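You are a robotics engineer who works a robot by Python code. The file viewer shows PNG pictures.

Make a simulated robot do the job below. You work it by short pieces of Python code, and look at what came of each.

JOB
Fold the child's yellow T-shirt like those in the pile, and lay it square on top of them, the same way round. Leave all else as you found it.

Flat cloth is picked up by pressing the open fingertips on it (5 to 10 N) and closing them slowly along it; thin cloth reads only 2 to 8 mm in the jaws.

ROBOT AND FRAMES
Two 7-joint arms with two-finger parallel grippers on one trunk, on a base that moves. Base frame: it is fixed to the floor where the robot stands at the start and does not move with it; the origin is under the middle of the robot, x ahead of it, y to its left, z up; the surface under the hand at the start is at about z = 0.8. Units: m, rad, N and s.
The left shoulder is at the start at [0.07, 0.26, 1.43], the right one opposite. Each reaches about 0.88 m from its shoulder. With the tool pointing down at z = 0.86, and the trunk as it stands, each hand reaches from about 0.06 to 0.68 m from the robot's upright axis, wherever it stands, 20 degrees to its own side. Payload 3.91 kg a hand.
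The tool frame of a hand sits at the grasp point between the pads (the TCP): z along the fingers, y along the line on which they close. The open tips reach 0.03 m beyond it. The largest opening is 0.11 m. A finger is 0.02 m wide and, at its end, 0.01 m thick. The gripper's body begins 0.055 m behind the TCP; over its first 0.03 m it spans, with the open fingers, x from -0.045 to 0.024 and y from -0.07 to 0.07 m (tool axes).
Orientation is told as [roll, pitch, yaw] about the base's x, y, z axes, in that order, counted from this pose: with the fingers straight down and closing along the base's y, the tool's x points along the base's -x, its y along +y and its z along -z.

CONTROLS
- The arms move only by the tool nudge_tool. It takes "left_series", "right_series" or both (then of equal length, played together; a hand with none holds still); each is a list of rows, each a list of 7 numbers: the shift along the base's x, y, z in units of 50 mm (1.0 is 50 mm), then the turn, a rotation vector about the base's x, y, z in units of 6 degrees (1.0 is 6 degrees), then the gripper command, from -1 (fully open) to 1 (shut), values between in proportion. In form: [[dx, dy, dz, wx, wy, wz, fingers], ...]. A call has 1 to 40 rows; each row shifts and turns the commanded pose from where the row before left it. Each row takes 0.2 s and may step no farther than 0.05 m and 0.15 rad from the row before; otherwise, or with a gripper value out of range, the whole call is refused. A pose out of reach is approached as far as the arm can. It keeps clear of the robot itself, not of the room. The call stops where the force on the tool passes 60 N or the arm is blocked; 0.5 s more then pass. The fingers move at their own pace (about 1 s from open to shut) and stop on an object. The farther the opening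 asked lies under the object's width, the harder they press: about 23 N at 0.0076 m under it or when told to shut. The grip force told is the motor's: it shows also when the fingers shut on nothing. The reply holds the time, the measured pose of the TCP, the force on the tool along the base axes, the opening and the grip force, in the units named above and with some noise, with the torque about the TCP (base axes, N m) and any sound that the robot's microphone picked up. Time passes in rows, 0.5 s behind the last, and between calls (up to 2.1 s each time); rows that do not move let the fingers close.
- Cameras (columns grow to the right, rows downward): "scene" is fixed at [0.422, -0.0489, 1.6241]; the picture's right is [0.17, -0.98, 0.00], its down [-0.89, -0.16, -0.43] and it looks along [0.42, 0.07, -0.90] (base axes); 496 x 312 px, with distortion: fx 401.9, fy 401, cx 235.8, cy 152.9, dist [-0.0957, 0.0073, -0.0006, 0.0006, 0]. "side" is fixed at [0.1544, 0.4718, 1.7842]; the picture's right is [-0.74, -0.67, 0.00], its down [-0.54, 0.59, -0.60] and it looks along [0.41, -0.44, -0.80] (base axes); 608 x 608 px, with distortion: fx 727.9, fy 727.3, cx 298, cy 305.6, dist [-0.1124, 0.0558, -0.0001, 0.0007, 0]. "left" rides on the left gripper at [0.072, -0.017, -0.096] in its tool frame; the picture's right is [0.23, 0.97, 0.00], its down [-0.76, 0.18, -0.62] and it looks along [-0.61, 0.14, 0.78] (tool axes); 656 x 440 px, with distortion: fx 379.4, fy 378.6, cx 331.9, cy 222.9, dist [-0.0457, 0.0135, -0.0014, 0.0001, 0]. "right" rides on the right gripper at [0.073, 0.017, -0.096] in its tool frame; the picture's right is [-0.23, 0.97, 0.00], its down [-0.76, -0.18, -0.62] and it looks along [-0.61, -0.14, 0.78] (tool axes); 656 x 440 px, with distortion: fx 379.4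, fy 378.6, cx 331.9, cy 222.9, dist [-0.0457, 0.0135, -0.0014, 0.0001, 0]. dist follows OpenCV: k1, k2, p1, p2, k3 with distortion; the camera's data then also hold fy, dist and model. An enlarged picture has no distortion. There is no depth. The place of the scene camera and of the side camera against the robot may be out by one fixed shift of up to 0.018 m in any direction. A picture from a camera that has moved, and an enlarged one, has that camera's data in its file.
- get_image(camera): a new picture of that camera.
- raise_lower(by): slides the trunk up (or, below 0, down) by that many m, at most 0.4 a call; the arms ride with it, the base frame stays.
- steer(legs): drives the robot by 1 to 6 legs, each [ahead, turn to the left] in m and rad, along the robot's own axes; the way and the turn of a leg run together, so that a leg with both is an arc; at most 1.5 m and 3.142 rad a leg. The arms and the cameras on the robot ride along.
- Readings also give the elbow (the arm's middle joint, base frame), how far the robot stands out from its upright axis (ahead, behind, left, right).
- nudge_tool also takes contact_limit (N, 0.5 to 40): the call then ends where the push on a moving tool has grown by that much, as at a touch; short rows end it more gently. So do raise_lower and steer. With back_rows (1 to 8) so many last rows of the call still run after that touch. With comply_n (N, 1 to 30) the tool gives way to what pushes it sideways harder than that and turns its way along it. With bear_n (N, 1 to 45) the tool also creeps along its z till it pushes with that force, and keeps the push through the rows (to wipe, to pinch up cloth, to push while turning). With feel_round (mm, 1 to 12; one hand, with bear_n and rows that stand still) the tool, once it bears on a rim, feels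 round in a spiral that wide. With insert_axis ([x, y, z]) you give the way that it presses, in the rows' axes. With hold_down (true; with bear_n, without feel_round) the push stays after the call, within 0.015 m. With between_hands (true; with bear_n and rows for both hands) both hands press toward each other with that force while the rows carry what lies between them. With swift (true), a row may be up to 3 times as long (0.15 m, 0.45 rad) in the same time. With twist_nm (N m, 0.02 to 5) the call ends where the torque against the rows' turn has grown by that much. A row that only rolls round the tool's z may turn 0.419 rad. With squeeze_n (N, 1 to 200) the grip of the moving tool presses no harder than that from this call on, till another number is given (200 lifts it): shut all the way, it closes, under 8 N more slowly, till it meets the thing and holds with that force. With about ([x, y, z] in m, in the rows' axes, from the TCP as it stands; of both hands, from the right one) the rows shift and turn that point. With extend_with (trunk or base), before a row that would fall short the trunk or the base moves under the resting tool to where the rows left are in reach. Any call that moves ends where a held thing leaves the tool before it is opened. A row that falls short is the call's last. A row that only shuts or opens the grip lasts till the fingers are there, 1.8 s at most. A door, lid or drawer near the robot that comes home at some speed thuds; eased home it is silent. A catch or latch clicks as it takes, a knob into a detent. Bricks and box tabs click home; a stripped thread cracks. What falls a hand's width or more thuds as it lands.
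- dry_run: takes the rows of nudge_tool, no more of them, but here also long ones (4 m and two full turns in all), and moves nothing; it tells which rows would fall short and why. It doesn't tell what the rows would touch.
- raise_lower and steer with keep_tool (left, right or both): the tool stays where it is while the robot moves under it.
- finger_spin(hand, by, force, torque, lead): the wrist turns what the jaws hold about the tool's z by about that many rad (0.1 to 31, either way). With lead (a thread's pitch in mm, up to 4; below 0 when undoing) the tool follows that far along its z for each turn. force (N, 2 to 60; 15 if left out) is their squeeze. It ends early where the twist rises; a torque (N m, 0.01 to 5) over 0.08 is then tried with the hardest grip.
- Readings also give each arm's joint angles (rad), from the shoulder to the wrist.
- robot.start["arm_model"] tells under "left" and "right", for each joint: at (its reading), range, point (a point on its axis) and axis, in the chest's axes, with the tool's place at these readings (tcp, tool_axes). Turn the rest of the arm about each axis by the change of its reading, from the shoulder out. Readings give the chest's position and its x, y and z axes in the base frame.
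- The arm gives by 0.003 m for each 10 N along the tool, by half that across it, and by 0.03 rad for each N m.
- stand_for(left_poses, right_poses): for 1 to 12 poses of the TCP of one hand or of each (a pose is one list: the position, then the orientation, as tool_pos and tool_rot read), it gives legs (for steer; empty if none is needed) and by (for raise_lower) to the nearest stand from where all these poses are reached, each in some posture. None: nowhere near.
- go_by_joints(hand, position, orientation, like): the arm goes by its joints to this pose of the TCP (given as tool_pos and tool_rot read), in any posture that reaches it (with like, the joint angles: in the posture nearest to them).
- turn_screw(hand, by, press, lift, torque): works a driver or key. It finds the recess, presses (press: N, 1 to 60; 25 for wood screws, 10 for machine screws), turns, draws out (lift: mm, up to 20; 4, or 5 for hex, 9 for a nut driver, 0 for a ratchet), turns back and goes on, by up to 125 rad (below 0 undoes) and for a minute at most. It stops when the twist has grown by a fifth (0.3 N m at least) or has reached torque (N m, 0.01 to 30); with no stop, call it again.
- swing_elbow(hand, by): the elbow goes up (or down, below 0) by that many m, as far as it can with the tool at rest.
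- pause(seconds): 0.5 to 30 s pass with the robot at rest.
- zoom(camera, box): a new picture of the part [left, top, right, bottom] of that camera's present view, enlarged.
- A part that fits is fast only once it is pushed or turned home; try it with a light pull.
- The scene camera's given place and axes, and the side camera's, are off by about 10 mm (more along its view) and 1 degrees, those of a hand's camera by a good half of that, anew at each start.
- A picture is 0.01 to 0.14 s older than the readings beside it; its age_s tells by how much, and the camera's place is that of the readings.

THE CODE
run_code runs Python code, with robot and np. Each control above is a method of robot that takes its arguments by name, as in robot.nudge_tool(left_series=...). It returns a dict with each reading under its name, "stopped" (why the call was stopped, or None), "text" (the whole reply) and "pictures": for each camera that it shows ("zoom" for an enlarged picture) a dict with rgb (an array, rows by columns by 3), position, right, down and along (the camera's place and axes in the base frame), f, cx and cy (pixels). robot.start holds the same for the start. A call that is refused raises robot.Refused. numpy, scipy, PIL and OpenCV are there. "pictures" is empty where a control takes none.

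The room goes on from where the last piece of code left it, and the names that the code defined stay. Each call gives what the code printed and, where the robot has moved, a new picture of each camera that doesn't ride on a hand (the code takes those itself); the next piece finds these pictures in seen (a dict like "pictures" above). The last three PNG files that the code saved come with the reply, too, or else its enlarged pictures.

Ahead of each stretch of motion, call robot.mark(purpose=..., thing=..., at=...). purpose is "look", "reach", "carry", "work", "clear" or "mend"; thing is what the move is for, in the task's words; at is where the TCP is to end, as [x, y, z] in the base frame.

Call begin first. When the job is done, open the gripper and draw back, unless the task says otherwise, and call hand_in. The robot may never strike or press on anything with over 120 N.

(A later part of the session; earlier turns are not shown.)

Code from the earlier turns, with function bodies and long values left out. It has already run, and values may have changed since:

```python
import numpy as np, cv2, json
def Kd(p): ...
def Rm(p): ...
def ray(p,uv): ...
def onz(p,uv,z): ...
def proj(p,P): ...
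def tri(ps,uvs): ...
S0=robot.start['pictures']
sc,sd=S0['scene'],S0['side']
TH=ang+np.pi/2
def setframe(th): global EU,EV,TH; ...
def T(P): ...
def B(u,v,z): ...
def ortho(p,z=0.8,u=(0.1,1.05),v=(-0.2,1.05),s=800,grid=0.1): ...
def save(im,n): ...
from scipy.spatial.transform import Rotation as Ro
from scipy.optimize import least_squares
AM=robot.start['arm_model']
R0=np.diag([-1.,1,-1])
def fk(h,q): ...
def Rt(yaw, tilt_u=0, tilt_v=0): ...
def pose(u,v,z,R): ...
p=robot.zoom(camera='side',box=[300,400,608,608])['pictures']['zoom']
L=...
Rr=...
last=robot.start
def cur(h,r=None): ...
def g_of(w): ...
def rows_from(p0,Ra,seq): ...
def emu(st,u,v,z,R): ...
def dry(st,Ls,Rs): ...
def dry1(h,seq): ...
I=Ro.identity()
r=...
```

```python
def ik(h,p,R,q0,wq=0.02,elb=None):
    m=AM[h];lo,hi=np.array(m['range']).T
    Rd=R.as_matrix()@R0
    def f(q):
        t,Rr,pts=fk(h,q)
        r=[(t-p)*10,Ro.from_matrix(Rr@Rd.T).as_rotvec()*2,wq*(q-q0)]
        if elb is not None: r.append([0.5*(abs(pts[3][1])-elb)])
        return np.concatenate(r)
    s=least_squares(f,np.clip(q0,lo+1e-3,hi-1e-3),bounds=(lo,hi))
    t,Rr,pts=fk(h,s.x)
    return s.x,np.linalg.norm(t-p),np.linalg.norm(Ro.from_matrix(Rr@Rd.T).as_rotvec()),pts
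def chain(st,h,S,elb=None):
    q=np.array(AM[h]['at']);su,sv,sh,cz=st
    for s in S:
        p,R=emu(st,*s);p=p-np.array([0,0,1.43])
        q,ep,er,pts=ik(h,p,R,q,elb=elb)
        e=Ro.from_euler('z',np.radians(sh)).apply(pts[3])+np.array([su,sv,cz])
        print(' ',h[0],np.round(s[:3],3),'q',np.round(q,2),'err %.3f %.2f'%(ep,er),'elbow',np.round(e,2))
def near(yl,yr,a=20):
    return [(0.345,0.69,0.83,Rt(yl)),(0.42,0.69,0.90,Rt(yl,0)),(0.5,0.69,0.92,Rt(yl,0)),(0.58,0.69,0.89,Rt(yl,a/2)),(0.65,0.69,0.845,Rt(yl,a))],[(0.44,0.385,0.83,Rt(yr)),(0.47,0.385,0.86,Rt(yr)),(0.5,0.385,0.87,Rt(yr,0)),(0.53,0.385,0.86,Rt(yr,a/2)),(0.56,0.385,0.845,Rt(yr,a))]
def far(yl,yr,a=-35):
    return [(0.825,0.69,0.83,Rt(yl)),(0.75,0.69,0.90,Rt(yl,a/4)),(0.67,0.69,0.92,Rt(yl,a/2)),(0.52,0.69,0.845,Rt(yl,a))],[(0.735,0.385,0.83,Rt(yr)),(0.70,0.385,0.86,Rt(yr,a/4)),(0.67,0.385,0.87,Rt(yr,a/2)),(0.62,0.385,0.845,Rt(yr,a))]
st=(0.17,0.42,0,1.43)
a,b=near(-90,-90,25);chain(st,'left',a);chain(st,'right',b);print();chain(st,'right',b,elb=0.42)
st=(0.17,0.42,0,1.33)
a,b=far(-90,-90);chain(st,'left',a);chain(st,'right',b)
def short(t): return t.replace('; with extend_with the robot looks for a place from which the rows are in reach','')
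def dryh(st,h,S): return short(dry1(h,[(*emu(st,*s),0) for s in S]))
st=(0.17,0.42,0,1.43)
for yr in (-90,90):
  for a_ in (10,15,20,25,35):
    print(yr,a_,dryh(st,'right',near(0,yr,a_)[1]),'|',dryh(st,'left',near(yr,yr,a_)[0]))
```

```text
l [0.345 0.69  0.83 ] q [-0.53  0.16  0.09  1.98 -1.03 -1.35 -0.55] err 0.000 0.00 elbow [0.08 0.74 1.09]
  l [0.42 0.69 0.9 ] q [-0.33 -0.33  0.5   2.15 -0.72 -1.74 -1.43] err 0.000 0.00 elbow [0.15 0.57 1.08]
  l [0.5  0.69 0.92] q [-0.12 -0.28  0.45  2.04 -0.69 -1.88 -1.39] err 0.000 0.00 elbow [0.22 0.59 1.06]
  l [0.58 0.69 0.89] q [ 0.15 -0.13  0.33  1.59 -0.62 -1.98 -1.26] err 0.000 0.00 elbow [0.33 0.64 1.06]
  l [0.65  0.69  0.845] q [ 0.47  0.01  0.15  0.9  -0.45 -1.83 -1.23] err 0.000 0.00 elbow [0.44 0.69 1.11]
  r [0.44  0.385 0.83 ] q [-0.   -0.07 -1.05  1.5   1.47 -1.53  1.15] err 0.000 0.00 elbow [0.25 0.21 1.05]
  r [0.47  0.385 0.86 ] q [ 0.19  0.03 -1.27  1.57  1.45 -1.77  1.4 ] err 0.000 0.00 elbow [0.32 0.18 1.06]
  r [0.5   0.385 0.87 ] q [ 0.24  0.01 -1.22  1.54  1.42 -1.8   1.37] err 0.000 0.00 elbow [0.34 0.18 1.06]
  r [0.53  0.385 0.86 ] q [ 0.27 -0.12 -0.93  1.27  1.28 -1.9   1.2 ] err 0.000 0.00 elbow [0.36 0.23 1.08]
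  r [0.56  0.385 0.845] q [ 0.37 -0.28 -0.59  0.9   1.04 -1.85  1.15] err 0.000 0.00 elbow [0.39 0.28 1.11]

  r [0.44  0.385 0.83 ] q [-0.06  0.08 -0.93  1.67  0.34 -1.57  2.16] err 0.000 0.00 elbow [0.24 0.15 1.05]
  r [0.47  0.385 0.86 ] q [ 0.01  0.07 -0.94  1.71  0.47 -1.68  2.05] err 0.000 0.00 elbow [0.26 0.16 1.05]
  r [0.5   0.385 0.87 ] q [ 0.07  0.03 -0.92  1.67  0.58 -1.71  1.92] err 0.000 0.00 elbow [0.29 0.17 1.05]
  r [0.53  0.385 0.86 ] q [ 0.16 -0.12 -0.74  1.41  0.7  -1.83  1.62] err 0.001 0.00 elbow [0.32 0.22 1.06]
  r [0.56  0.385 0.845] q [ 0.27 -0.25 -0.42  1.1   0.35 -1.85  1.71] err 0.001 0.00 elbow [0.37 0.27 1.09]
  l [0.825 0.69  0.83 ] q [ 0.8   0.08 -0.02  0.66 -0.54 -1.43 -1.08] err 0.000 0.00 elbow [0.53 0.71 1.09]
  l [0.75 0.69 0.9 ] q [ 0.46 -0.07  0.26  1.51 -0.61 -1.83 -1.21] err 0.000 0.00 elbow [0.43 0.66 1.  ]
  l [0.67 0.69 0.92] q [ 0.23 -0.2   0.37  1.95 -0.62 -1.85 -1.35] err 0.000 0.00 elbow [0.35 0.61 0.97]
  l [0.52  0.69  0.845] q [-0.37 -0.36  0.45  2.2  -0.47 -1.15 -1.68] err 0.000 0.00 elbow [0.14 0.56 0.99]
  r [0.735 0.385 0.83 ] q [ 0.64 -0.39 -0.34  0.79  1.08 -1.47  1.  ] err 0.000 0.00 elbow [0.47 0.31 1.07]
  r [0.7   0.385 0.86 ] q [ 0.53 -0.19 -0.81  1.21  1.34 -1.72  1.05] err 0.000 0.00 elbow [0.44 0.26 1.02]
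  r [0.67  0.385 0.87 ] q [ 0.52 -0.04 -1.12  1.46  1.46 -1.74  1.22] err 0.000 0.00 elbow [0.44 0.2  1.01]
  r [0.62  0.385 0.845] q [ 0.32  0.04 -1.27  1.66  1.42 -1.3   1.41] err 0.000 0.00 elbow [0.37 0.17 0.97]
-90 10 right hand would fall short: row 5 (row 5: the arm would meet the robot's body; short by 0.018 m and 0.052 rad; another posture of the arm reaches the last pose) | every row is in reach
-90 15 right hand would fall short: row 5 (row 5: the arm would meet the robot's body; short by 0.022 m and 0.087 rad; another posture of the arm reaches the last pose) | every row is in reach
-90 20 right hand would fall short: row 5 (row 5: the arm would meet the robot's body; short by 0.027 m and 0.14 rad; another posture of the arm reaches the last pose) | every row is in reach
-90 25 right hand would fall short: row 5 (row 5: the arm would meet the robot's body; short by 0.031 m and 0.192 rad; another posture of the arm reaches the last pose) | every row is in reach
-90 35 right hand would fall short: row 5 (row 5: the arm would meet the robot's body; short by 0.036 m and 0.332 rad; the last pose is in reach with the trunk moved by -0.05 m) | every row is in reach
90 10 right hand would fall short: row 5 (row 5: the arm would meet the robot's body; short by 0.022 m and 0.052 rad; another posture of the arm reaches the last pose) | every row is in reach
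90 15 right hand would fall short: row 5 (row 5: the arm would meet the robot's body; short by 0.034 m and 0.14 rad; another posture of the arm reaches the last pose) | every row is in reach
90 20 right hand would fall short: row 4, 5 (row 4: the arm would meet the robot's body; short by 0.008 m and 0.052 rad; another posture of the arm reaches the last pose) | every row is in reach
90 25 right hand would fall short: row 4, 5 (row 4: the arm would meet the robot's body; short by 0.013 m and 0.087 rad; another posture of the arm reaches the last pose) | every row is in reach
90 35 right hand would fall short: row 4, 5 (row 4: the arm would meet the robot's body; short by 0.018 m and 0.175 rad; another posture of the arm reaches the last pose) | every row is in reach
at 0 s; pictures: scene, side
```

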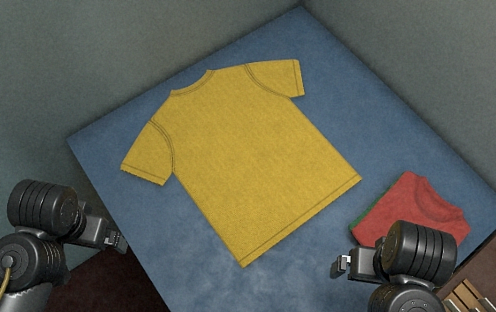

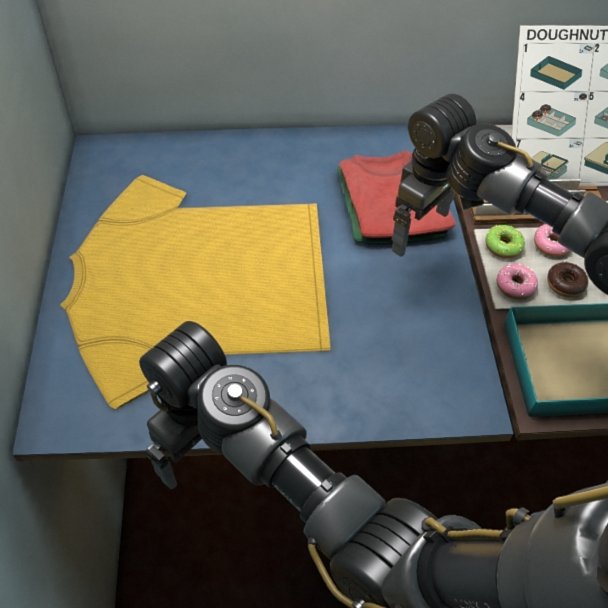

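```python
from scipy.interpolate import PchipInterpolator, CubicSpline
from scipy.spatial.transform import Slerp
def show(r):
    global last
    if 'left_tool_pos' in r: last=r
    print('t',r.get('time'),'stopped',r['stopped'],'base',r.get('robot x, y, heading'),'chest z',r['chest position'][2])
    for h in ('left','right'):
        p,R=cur(h,r);zt=R.apply([0,0,-1.]);
        print(' ',h[0],'uvz',np.round(T(p),4),'yaw %.1f'%((np.degrees(r[h+'_tool_rot'][2]-TH)+180)%360-180),'dir',np.round(T(zt),2),'w',r[h+'_width'],'gF',r[h+'_gripper_force'],'F',np.round(T(r[h+'_contact_force']),1),'elb',np.round(T(r[h+'_elbow']),2),'q',np.round(r[h+'_joint angles'],2))
    ex=[l for l in r['text'].split('\n') if not l.startswith(('left_','right_','time','trunk','robot x','chest','stands'))]
    if ex: print('  ',ex)
    return r
def path(h,wps,n,ease=True,ts=None,start=None):
    # wps: list of (pos(base), Rot, width); smooth curve from the present pose
    p0,Ra=start[:2] if start else cur(h)
    w0=start[2] if start else W[h]
    P=np.array([p0]+[w[0] for w in wps]);Rs=Ro.concatenate([Ra]+[w[1] for w in wps]);Ws=[w0]+[w[2] for w in wps]
    if ts is None:
        d=[max(np.linalg.norm(P[i+1]-P[i])/0.05,(Rs[i+1]*Rs[i].inv()).magnitude()/0.15,0.05) for i in range(len(wps))]
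        ts=np.r_[0,np.cumsum(d)]/np.sum(d)
    else: ts=np.r_[0,ts]
    s=np.arange(1,n+1)/n
    if ease: s=0.45*s+0.55*(1-np.cos(np.pi*s))/2
    s=np.clip(s,0,1)
    Pi=PchipInterpolator(ts,P)(s);Ri=Slerp(ts,Rs)(s);Wi=np.interp(s,ts,Ws)
    return [(Pi[i],Ri[i],Wi[i]) for i in range(n)]
def mkrows(h,seq):
    p0,Ra=cur(h)
    return rows_from(p0,Ra,[(p,R,g_of(w)) for p,R,w in seq])
def check(L=None,R=None):
    kw={}
    if L: kw['left_series']=mkrows('left',L)
    if R: kw['right_series']=mkrows('right',R)
    for k,v in kw.items():
        a=np.array(v);print(k,len(a),'max step %.3f m %.3f rad'%(np.linalg.norm(a[:,:3],axis=1).max()*.05,np.linalg.norm(a[:,3:6],axis=1).max()*np.radians(6)))
    t=robot.dry_run(**kw)['text'];print(short(t));return 'fall short' not in t
def go(L=None,R=None,**kw):
    if L: kw['left_series']=mkrows('left',L)
    if R: kw['right_series']=mkrows('right',R)
    r=robot.nudge_tool(**kw)
    if L: W['left']=L[-1][2]
    if R: W['right']=R[-1][2]
    return show(r)
W={'left':0.11,'right':0.11}
Rz=lambda d:Ro.from_euler('z',d,degrees=True)
L=path('left',[(np.array([0.19,0.27,0.92]),Rz(-90),0.045)],15)
R=path('right',[(np.array([0.27,-0.04,0.92]),Rz(90),0.045)],15)
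if check(L,R):
    robot.mark(purpose='reach',thing='yellow T-shirt',at=[0.19,0.27,0.92])
    r=go(L,R);print(r['stands out'],r['pictures'].keys())
```

```text
left_series 15 max step 0.031 m 0.137 rad
right_series 15 max step 0.032 m 0.137 rad
left hand would fall short: row 4, 5, 6, 7, 8, 9, 10, 11, 12, 13, 14, 15 (row 4: the arm would meet the robot's body; short by 0.024 m and 0.105 rad; another posture of the arm reaches the last pose)
right hand would fall short: row 4, 5, 6, 7, 8, 9, 10, 11, 12, 13, 14, 15 (row 4: the arm would meet the robot's body; short by 0.025 m and 0.105 rad; another posture of the arm reaches the last pose)
at 0 s; pictures: scene, side
```

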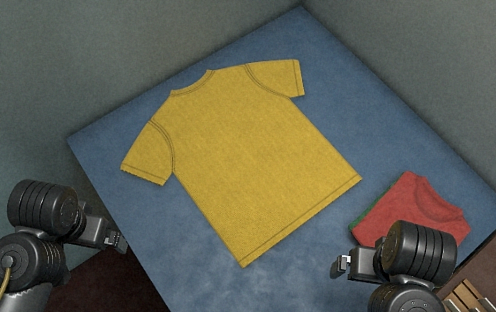

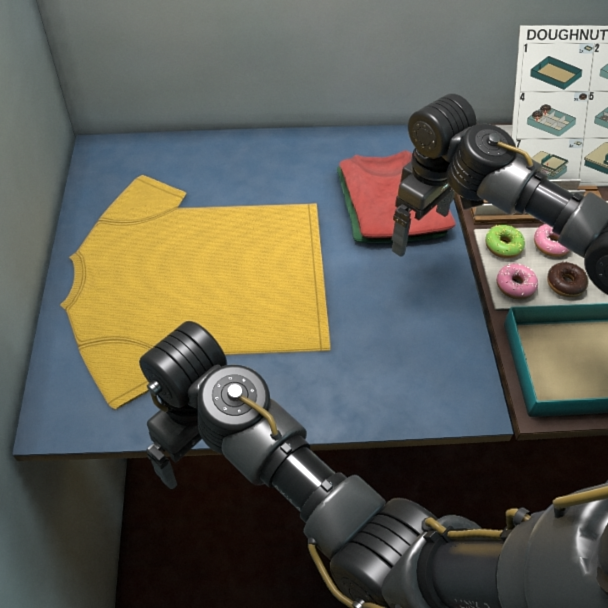

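```python
Ry=lambda d:Ro.from_euler('y',d,degrees=True)
L=path('left',[(np.array([0.43,0.25,0.913]),Ry(-14)*Rz(-22),0.09),(np.array([0.30,0.26,0.916]),Ry(-12)*Rz(-58),0.065),(np.array([0.19,0.27,0.92]),Rz(-90),0.045)],17)
R=path('right',[(np.array([0.47,-0.20,0.928]),Ry(-14)*Rz(22),0.09),(np.array([0.36,-0.12,0.922]),Ry(-12)*Rz(58),0.065),(np.array([0.27,-0.04,0.92]),Rz(90),0.045)],17)
if check(L,R):
    robot.mark(purpose='reach',thing='yellow T-shirt',at=[0.19,0.27,0.92])
    r=go(L,R);print(r['stands out'],r['pictures'].keys())
```

```text
left_series 17 max step 0.027 m 0.130 rad
right_series 17 max step 0.028 m 0.130 rad
every row is in reach
t 4.6 stopped None base [-0.0006, -0.0, -0.003] chest z 1.43
  l uvz [-0.0559  0.3251  0.9206] yaw -44.9 dir [ 0. -0. -1.] w 0.045 gF 0.0 F [ 0.6  1.8 -1.9] elb [-0.24  0.08  1.1 ] q [-0.6  -0.11  0.13  2.31 -0.09 -1.7  -1.65]
  r uvz [0.2191 0.1626 0.9204] yaw 135.0 dir [ 0.  0. -1.] w 0.0451 gF 0.2 F [-0.3  0.3 -1.1] elb [ 0.21 -0.14  1.05] q [-0.13  0.01 -0.7   1.97 -0.26 -1.87 -0.63]
   ["left joints allow a turn about the tool's z of: [1.222, -4.538]", "right joints allow a turn about the tool's z of: [0.0, -1.92]"]
[0.33, 0.28, 0.37, 0.33] dict_keys([])
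at 5 s; pictures: scene, side
```

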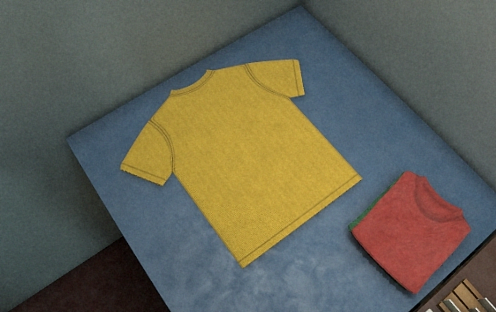

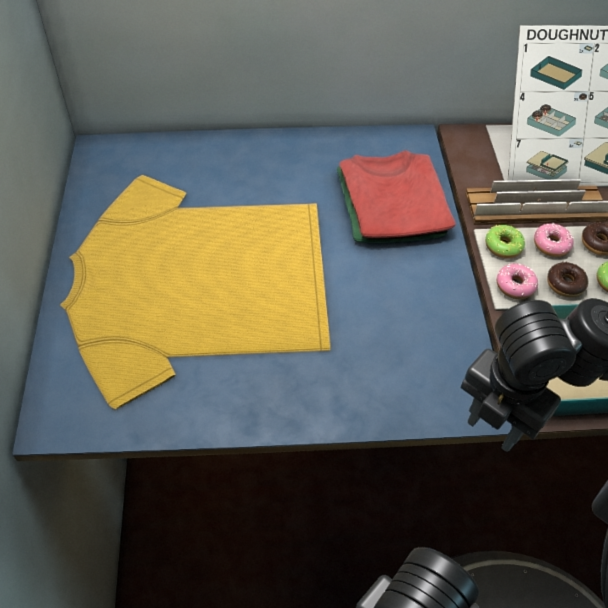

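```python
REF={k:seen[k] for k in ('scene','side')}
ZP1=robot.zoom(camera='scene',box=[300,160,496,305])['pictures']['zoom']
ZP2=robot.zoom(camera='side',box=[325,130,465,270])['pictures']['zoom']
ZS1=robot.zoom(camera='scene',box=[100,45,400,280])['pictures']['zoom']
ZS2=robot.zoom(camera='side',box=[50,140,340,430])['pictures']['zoom']
save(cv2.resize(ZP1['rgb'],None,fx=2,fy=2,interpolation=cv2.INTER_CUBIC),'z0');save(ZP2['rgb'],'z1')
save(np.hstack([ortho(ZP1,z=0.835,u=(0.58,0.93),v=(0.06,0.38),s=1600,grid=0.05),ortho(ZP2,z=0.835,u=(0.58,0.93),v=(0.06,0.38),s=1600,grid=0.05)]),'z2')
```

```text
at 5 s; pictures: z0.png, z1.png, z2.png
```

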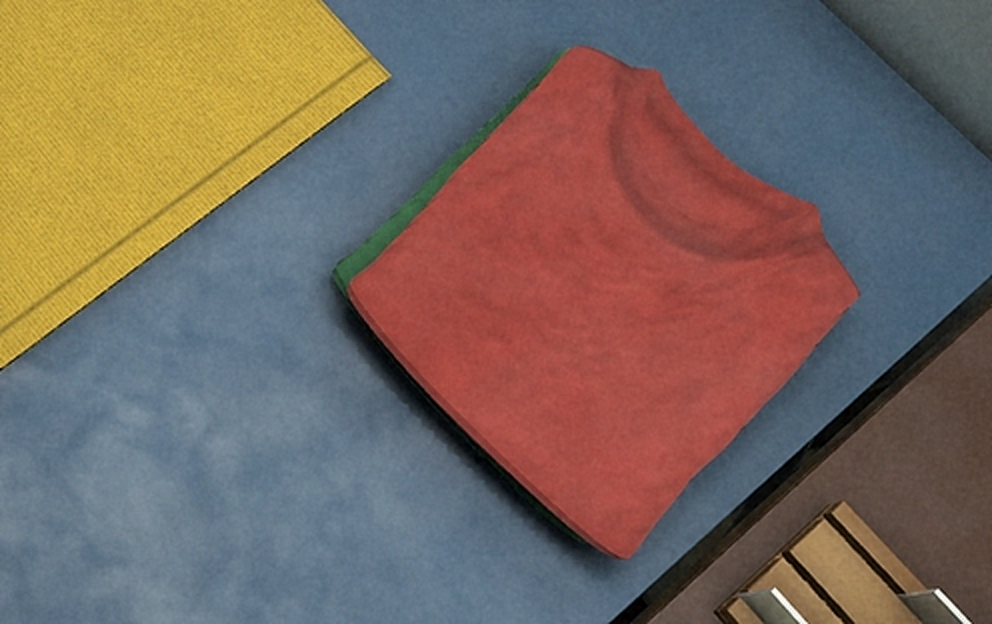

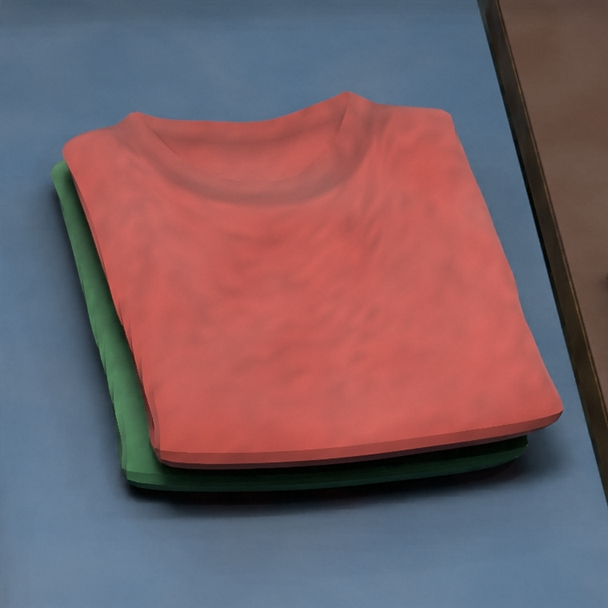

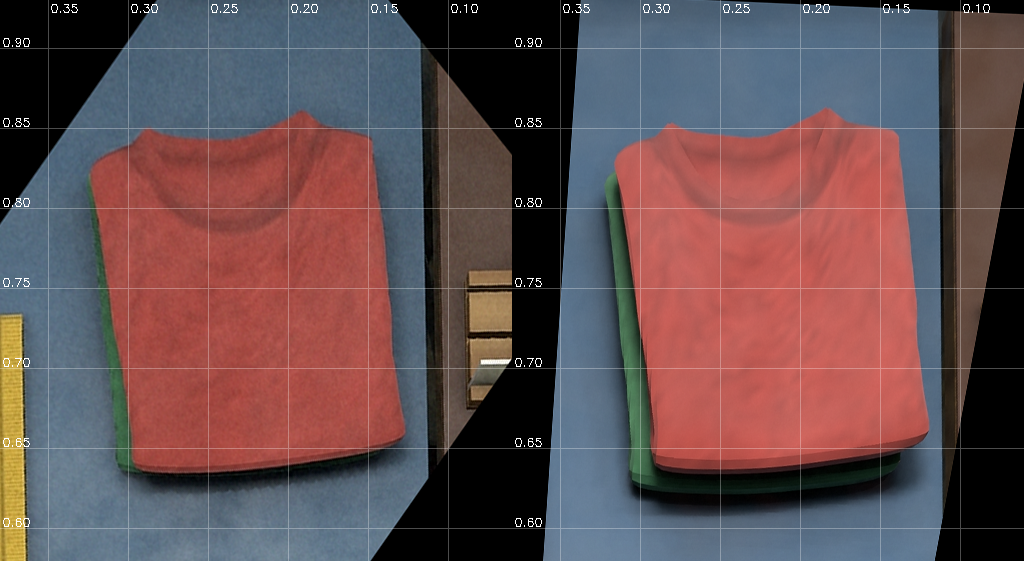

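```python
from scipy.optimize import fsolve
rr=0.11;tu,tv=0.165,0.41
d,th=fsolve(lambda x:[x[0]*np.cos(x[1])+rr*np.sin(x[1])-tu,x[0]*np.sin(x[1])+rr*(1-np.cos(x[1]))-tv],[0.3,1.3])
h0=last['robot x, y, heading'][2]-TH
legs=[[0.0,float(th-h0)],[float(d),0.0],[float(rr*th),float(-th)]];print(legs)
robot.mark(purpose='reach',thing='yellow T-shirt',at=list(map(float,B(0.355,0.68,0.92))))
r=show(robot.steer(legs=legs));b=r['robot x, y, heading'];print(T([b[0],b[1],0]),np.degrees(b[2]-TH))
for k,p in r['pictures'].items(): print(k,p['position'],p['along'])
```

```text
[[0.0, 0.6126349094865656], [0.3242298567376349, 0.0], [0.15345363801724152, -1.395033072884014]]
t 12.2 stopped None base [0.4091, 0.173, -0.787] chest z 1.43
  l uvz [0.354  0.6813 0.9198] yaw -89.9 dir [-0. -0. -1.] w 0.045 gF 0.0 F [ 1.5  1.1 -1.9] elb [0.05 0.64 1.1 ] q [-0.6  -0.1   0.13  2.31 -0.09 -1.7  -1.65]
  r uvz [0.4342 0.3718 0.9201] yaw 90.0 dir [ 0. -0. -1.] w 0.0451 gF 0.1 F [-0.3  0.3 -1.3] elb [0.21 0.17 1.05] q [-0.13  0.01 -0.7   1.96 -0.26 -1.87 -0.63]
[0.16694791 0.41160686 0.        ] -0.09177847679579017
at 12 s; pictures: scene, side
```

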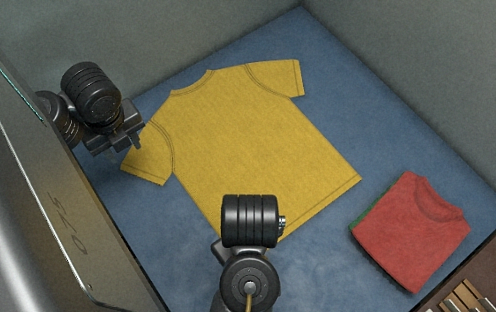

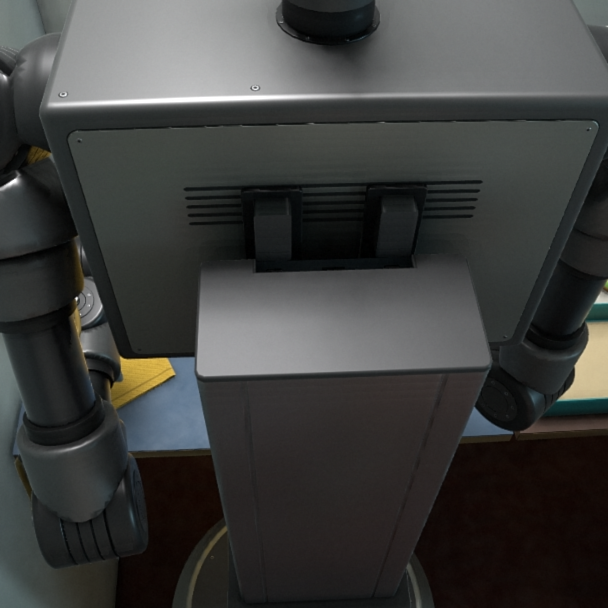

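```python
def cam(c): return robot.get_image(camera=c)['pictures'][c]
PL,PR=cam('left'),cam('right')
save(np.hstack([PL['rgb'],PR['rgb']]),'h')
save(np.hstack([ortho(PL,z=0.803,u=(0.24,0.64),v=(0.40,0.85),s=1400,grid=0.05),ortho(PR,z=0.803,u=(0.24,0.64),v=(0.28,0.73),s=1400,grid=0.05)]),'o1')
```

```text
at 12 s; pictures: h.png, o1.png
```

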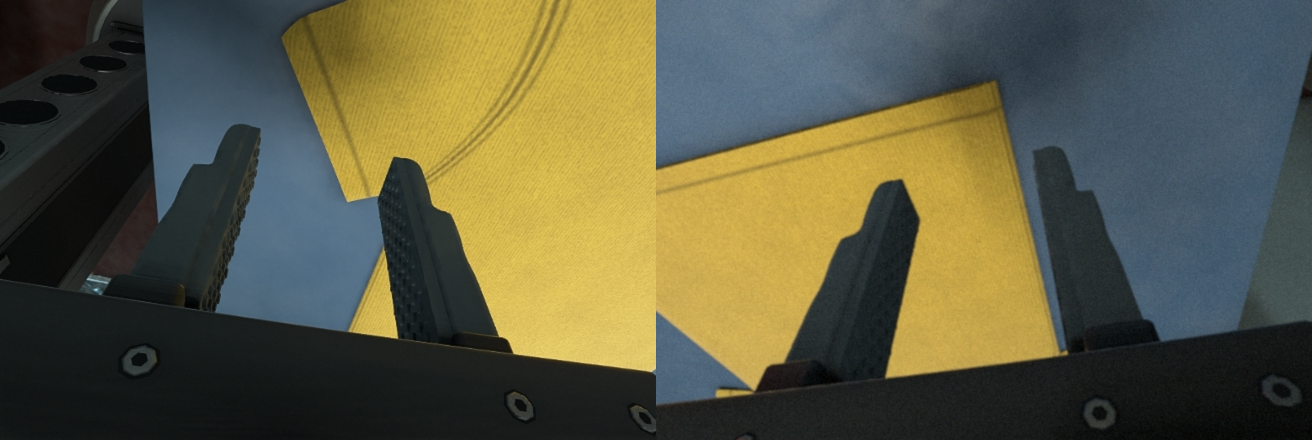

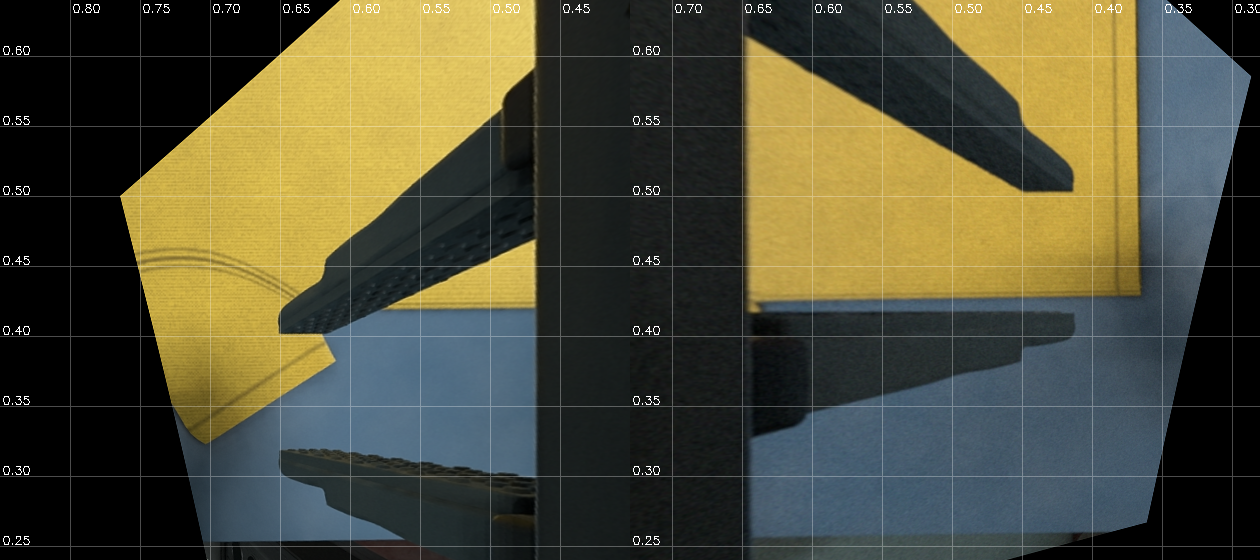

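```python
X,e=tri([S0['left'],PL],[(304.5,310),(283,36)]);print('tip',T(X),e)
X,e=tri([S0['left'],PL],[(175,273),(346,201)]);print('low',T(X),e)
L=path('left',[(B(0.362,0.696,0.852),Rt(-90),0.044)],6)
R=path('right',[(B(0.451,0.386,0.852),Rt(90),0.040)],6)
robot.mark(purpose='reach',thing='yellow T-shirt',at=list(map(float,B(0.362,0.696,0.833))))
r=go(L,R)
def hands(n='h'):
    global PL,PR
    PL,PR=cam('left'),cam('right');save(np.hstack([PL['rgb'],PR['rgb']]),n)
hands()
save(np.hstack([ortho(PL,z=0.803,u=(0.28,0.53),v=(0.55,0.80),s=2400,grid=0.02),ortho(PR,z=0.803,u=(0.33,0.58),v=(0.30,0.55),s=2400,grid=0.02)]),'o1')
# would the fold be in reach from this posture?
a,b=near(-90,90,25)
print(short(dry1('left',[(B(*s[:3]),s[3],0) for s in a])));print(short(dry1('right',[(B(*s[:3]),s[3],0) for s in b])))
```

```text
tip [0.32709353 0.70140558 0.80050431] [array([ 4.5, -0.1]), array([5.4, 5.8])]
low [0.38459796 0.60804141 0.80300247] [array([ 4.5, -1.4]), array([2.9, 4. ])]
t 14.2 stopped None base [0.4091, 0.173, -0.787] chest z 1.43
  l uvz [0.3619 0.6958 0.852 ] yaw -89.9 dir [ 0. -0. -1.] w 0.045 gF 0.1 F [ 1.3  1.1 -2. ] elb [0.06 0.63 1.09] q [-0.56 -0.11  0.19  2.07 -0.07 -1.5  -1.72]
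  r uvz [0.4511 0.3863 0.852 ] yaw 90.0 dir [ 0.   -0.01 -1.  ] w 0.0404 gF 0.2 F [-0.4  0.6 -1.3] elb [0.24 0.16 1.05] q [-0.05  0.02 -0.75  1.7  -0.26 -1.65 -0.56]
   ["left joints allow a turn about the tool's z of: [1.047, -5.585]", "right joints allow a turn about the tool's z of: [4.712, -3.142]"]
every row is in reach
right hand would fall short: row 4, 5 (row 4: the arm would meet the robot's body; short by 0.015 m and 0.105 rad; another posture of the arm reaches the last pose)
at 14 s; pictures: scene, side, h.png, o1.png
```

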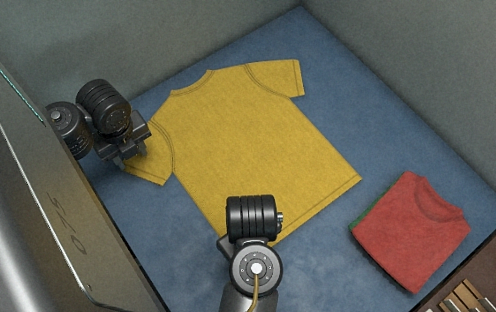

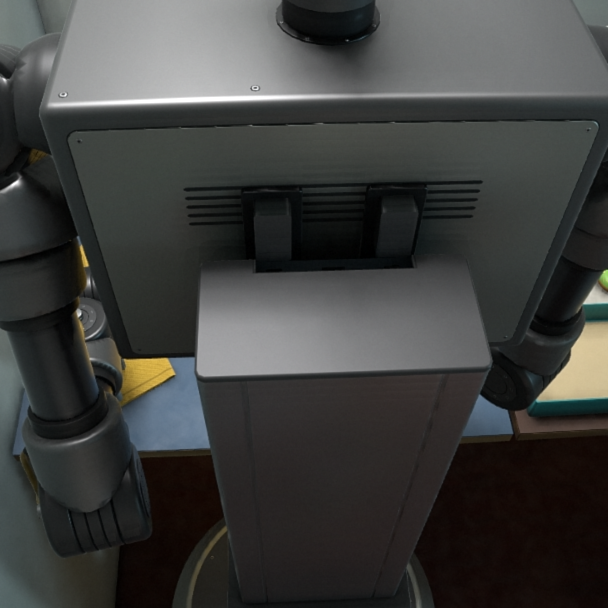

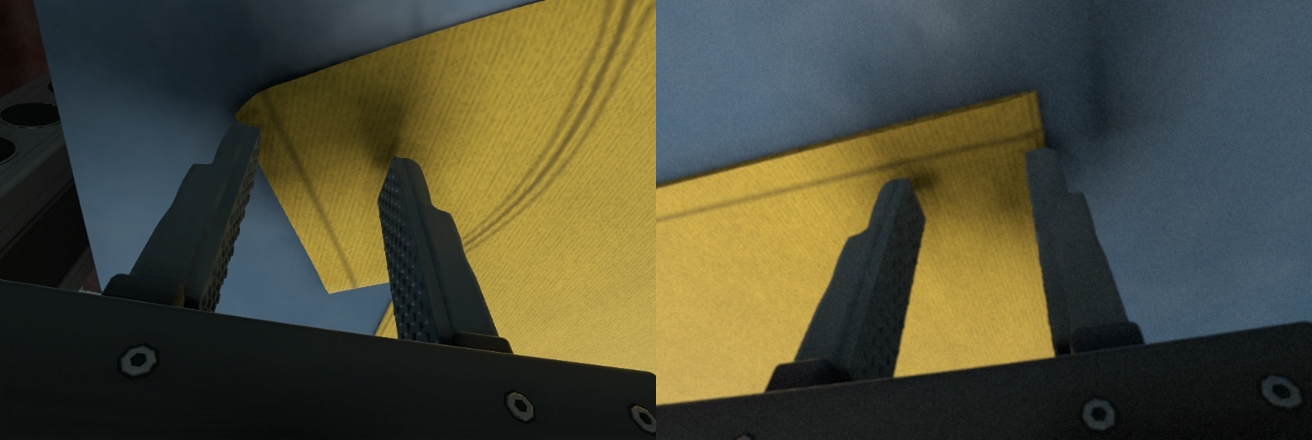

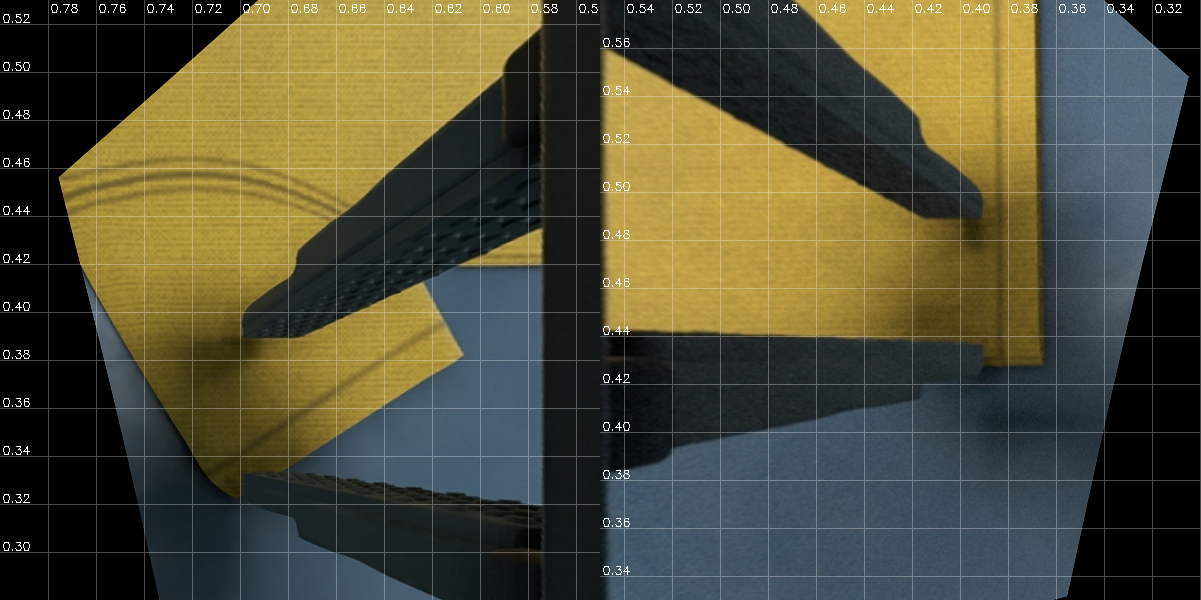

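```python
robot.mark(purpose='reach',thing='yellow T-shirt',at=list(map(float,B(0.451,0.386,0.833))))
r=show(robot.swing_elbow(hand='right',by=0.04))
print(short(dry1('right',[(B(*s[:3]),s[3],0) for s in b])))
def still(h,n,w=None):
    p,R=cur(h);return [(p,R,W[h] if w is None else w)]*n
L=path('left',[(B(0.363,0.697,0.842),Rt(-90),0.045)],2,ease=False)
R=path('right',[(B(0.451,0.386,0.842),Rt(90),0.040)],2,ease=False)
L+= [L[-1]]*4;R+=[R[-1]]*4
r=go(L,R,bear_n=7)
hands()
```

```text
t 15.7 stopped None base [0.4091, 0.173, -0.787] chest z 1.4297
  l uvz [0.362  0.6959 0.852 ] yaw -89.9 dir [ 0. -0. -1.] w 0.045 gF 0.0 F [ 1.4  1.  -2. ] elb [0.06 0.63 1.09] q [-0.56 -0.11  0.19  2.07 -0.07 -1.5  -1.72]
  r uvz [0.4511 0.386  0.852 ] yaw 89.9 dir [ 0. -0. -1.] w 0.0406 gF 0.2 F [-0.4  0.2 -0.6] elb [0.25 0.21 1.06] q [-0.02 -0.13 -0.43  1.57 -1.34 -1.7   0.2 ]
   ['right hand out of reach, approached as far as the arm can: row 1']
right hand would fall short: row 4, 5 (row 4: the arm would meet the robot's body; short by 0.007 m and 0.052 rad; another posture of the arm reaches the last pose)
t 17.2 stopped None base [0.409, 0.173, -0.787] chest z 1.4301
  l uvz [0.363  0.6969 0.8322] yaw -89.9 dir [ 0.  0. -1.] w 0.045 gF 0.0 F [ 1.1  0.9 10.2] elb [0.07 0.64 1.09] q [-0.54 -0.1   0.19  2.   -0.07 -1.45 -1.71]
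  r uvz [0.4505 0.3863 0.8319] yaw 89.9 dir [ 0.01  0.01 -1.  ] w 0.0403 gF 0.0 F [-2.  -1.4  9.1] elb [0.28 0.18 1.06] q [ 0.07 -0.02 -0.62  1.5  -1.25 -1.54  0.3 ]
   ["left joints allow a turn about the tool's z of: [3.491, -2.269]", "right joints allow a turn about the tool's z of: [4.887, -3.491]"]
at 17 s; pictures: scene, side, h.png
```

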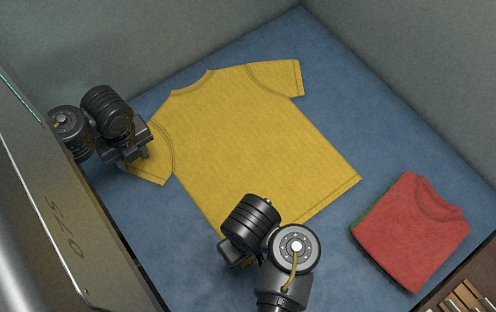

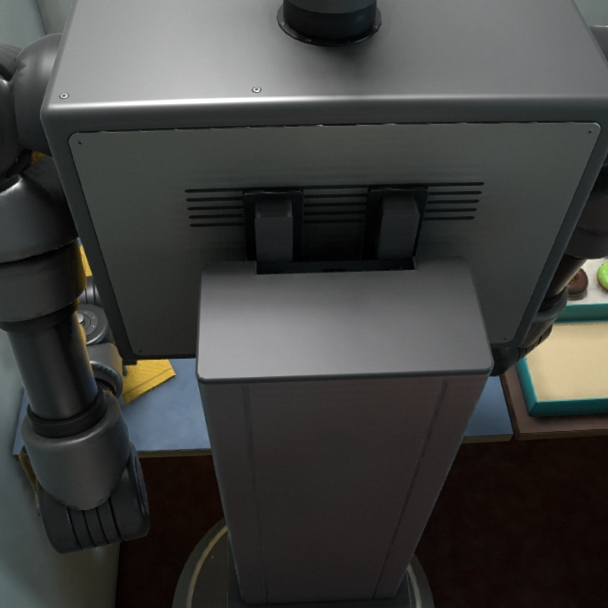

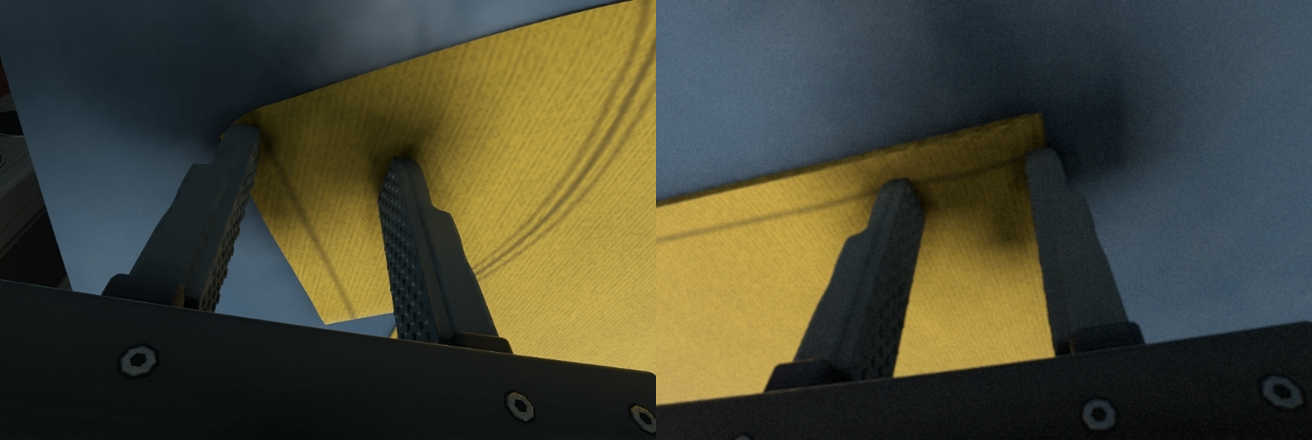

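```python
def closing(h,dirv,n=9,frac=0.5,hold=3):
    p,R=cur(h);w0=W[h];out=[]
    for i in range(1,n+1):
        w=w0*(1-i/n);out.append((p+dirv*frac*min(w0-w,w0-0.006),R,w))
    return out+[out[-1]]*hold
robot.mark(purpose='work',thing='yellow T-shirt',at=list(map(float,B(0.382,0.697,0.832))))
r=go(closing('left',EU),closing('right',EU),bear_n=7)
hands()
```

```text
t 24.9 stopped None base [0.4091, 0.173, -0.787] chest z 1.4297
  l uvz [0.3821 0.6966 0.8323] yaw -90.2 dir [ 0.  0. -1.] w 0.0049 gF 4.3 F [0.4 2.1 8.5] elb [0.08 0.65 1.08] q [-0.49 -0.08  0.16  1.97 -0.07 -1.48 -1.68]
  r uvz [0.4678 0.3867 0.8322] yaw 90.1 dir [-0.  0. -1.] w 0.0053 gF 2.7 F [-0.2 -0.5  5. ] elb [0.3  0.18 1.06] q [ 0.1  -0.04 -0.59  1.46 -1.26 -1.54  0.28]
   ["left joints allow a turn about the tool's z of: [2.618, -3.142]", "right joints allow a turn about the tool's z of: [4.887, -4.712]"]
at 25 s; pictures: scene, side, h.png
```

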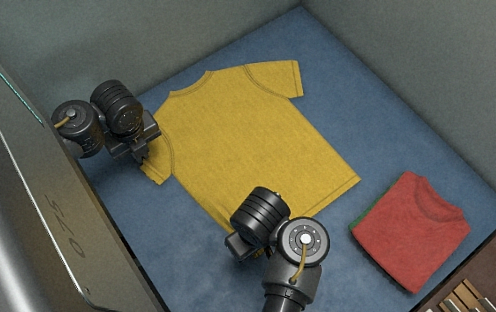

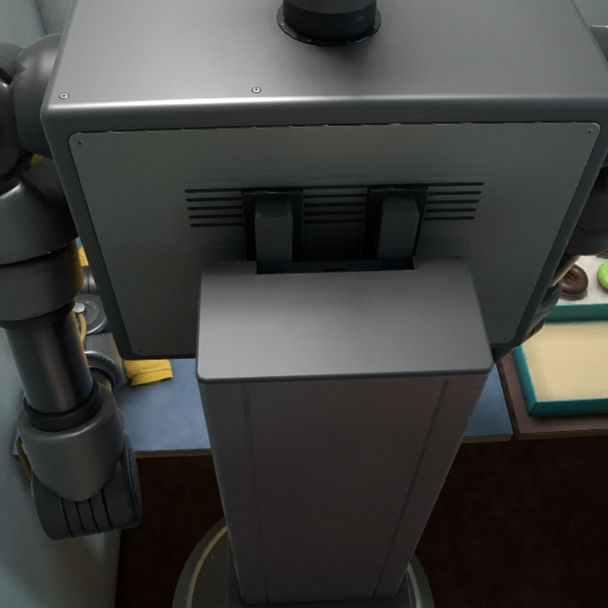

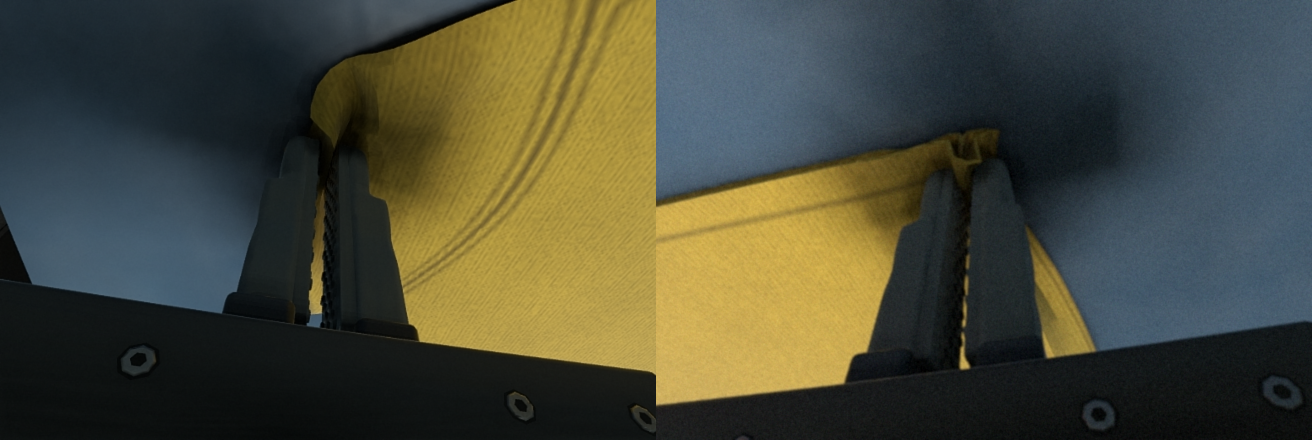

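```python
r=robot.zoom(camera='right',box=[240,95,390,195]);print(r['text'][:900]);a1=r['pictures']['zoom']['rgb']
a2=robot.zoom(camera='left',box=[260,45,440,165])['pictures']['zoom']['rgb']
save((255*(np.hstack([a2,a1])/255.)**0.6).astype(np.uint8),'z0')
def tipose(u,v,zt,R):  # TCP pose from the fingertip point
    return B(u,v,zt)+R.apply([0,0,0.03]),R
def arc(h,u1,v1,H,z1,yaw,lean,n,w=0.0,lean_from=0.45,lean0=0):
    p,R=cur(h);t=T(p-R.apply([0,0,0.03]));out=[]
    for i in range(1,n+1):
        s=i/n;s=0.5*s+0.5*(1-np.cos(np.pi*s))/2
        a=np.pi*(0.10+0.80*s);c=(np.cos(0.1*np.pi)-np.cos(a))/(2*np.cos(0.1*np.pi))
        hh=(np.sin(a)-np.sin(0.1*np.pi))/(1-np.sin(0.1*np.pi))
        k=np.clip((s-lean_from)/(1-lean_from),0,1);k=k*k*(3-2*k)
        out.append((*tipose(t[0]+(u1-t[0])*c,t[1]+(v1-t[1])*c,t[2]+(z1-t[2])*c+H*hh,Rt(yaw,lean*k)),w))
    return out
for ln in (10,15,20,25,30):
    L=arc('left',0.612,0.697,0.078,0.816,-90,ln,20);R=arc('right',0.527,0.387,0.02,0.816,90,ln,20)
    print(ln);check(L,R)
```

```text
4.35 times; it has an f, cx and cy of its own
10
left_series 20 max step 0.020 m 0.028 rad
right_series 20 max step 0.006 m 0.028 rad
every row is in reach
15
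left_series 20 max step 0.020 m 0.042 rad
right_series 20 max step 0.006 m 0.042 rad
right hand would fall short: row 15, 16, 17, 18 (row 15: the arm would meet the robot's body; short by 0.004 m and 0.035 rad; another posture of the arm reaches the last pose)
20
left_series 20 max step 0.020 m 0.055 rad
right_series 20 max step 0.006 m 0.055 rad
right hand would fall short: row 15, 16, 17, 18 (row 15: the arm would meet the robot's body; short by 0.005 m and 0.052 rad; another posture of the arm reaches the last pose)
25
left_series 20 max step 0.021 m 0.069 rad
right_series 20 max step 0.007 m 0.069 rad
right hand would fall short: row 14, 15, 16, 17, 18 (row 14: the arm would meet the robot's body; short by 0.006 m and 0.07 rad; another posture of the arm reaches the last pose)
30
left_series 20 max step 0.021 m 0.083 rad
right_series 20 max step 0.007 m 0.083 rad
left hand would fall short: row 15 (row 15: joint 6 at its end (1 is at the shoulder); short by 0.018 m and 0.087 rad; another posture of the arm reaches the last pose)
right hand would fall short: row 14, 15, 16, 17, 18 (row 14: the arm would meet the robot's body; short by 0.007 m and 0.087 rad; another posture of the arm reaches the last pose)
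at 25 s; pictures: scene, side, z0.png
```

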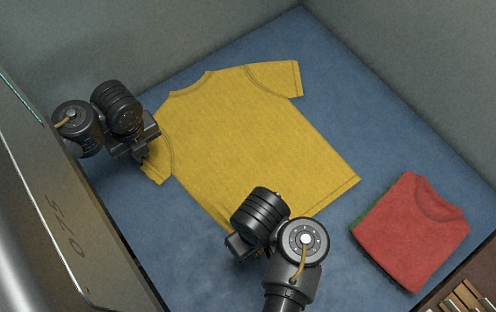

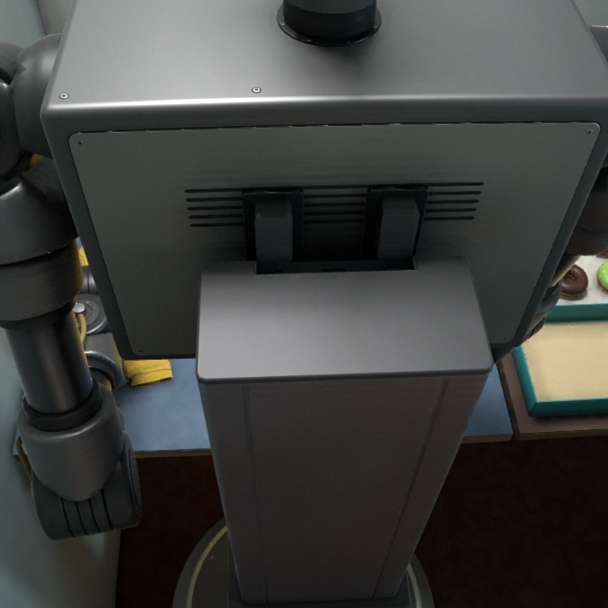

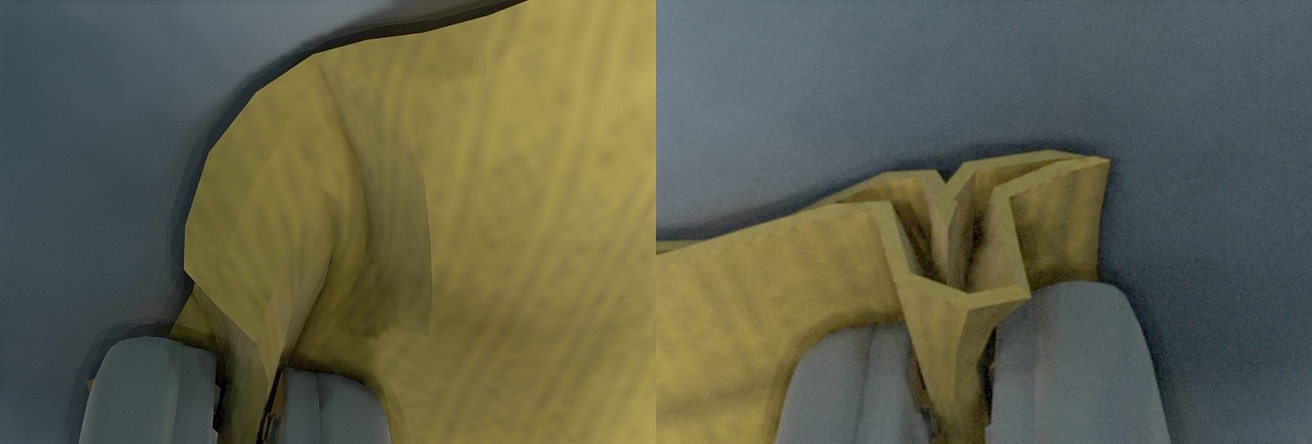

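```python
ok=False
for ln,lf in ((25,0.62),(20,0.65),(18,0.7),(10,0.45)):
    L=arc('left',0.606,0.697,0.075,0.816,-90,25,20,lean_from=0.5);R=arc('right',0.523,0.387,0.018,0.815,90,ln,20,lean_from=lf)
    print(ln)
    if check(L,R): ok=True;break
if ok:
    robot.mark(purpose='work',thing='yellow T-shirt',at=list(map(float,L[-1][0])))
    r=go(L,R);hands()
```

```text
25
left_series 20 max step 0.020 m 0.075 rad
right_series 20 max step 0.006 m 0.090 rad
right hand would fall short: row 16, 17, 18 (row 16: the arm would meet the robot's body; short by 0.006 m and 0.087 rad; another posture of the arm reaches the last pose)
20
left_series 20 max step 0.020 m 0.075 rad
right_series 20 max step 0.006 m 0.075 rad
right hand would fall short: row 17, 18 (row 17: the arm would meet the robot's body; short by 0.005 m and 0.07 rad; another posture of the arm reaches the last pose)
18
left_series 20 max step 0.020 m 0.075 rad
right_series 20 max step 0.005 m 0.077 rad
right hand would fall short: row 17, 18 (row 17: the arm would meet the robot's body; short by 0.005 m and 0.07 rad; another posture of the arm reaches the last pose)
10
left_series 20 max step 0.020 m 0.075 rad
right_series 20 max step 0.005 m 0.028 rad
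every row is in reach
t 31.0 stopped None base [0.4091, 0.173, -0.787] chest z 1.4297
  l uvz [0.6196 0.6973 0.8393] yaw -90.0 dir [-0.42 -0.   -0.91] w 0.0047 gF 3.1 F [ 1.1  1.3 -0.3] elb [0.4  0.68 1.09] q [ 0.37  0.03  0.06  1.06 -0.08 -1.86 -1.56]
  r uvz [0.5258 0.3869 0.8469] yaw 90.2 dir [-0.16 -0.   -0.99] w 0.0034 gF 22.9 F [-0.1  0.3 -1. ] elb [0.29 0.22 1.06] q [ 0.1  -0.14 -0.59  1.43  0.16 -1.72 -1.13]
   ["left joints allow a turn about the tool's z of: [2.793, -1.047]", "right joints allow a turn about the tool's z of: [0.873, 0.0]"]
at 31 s; pictures: scene, side, h.png
```

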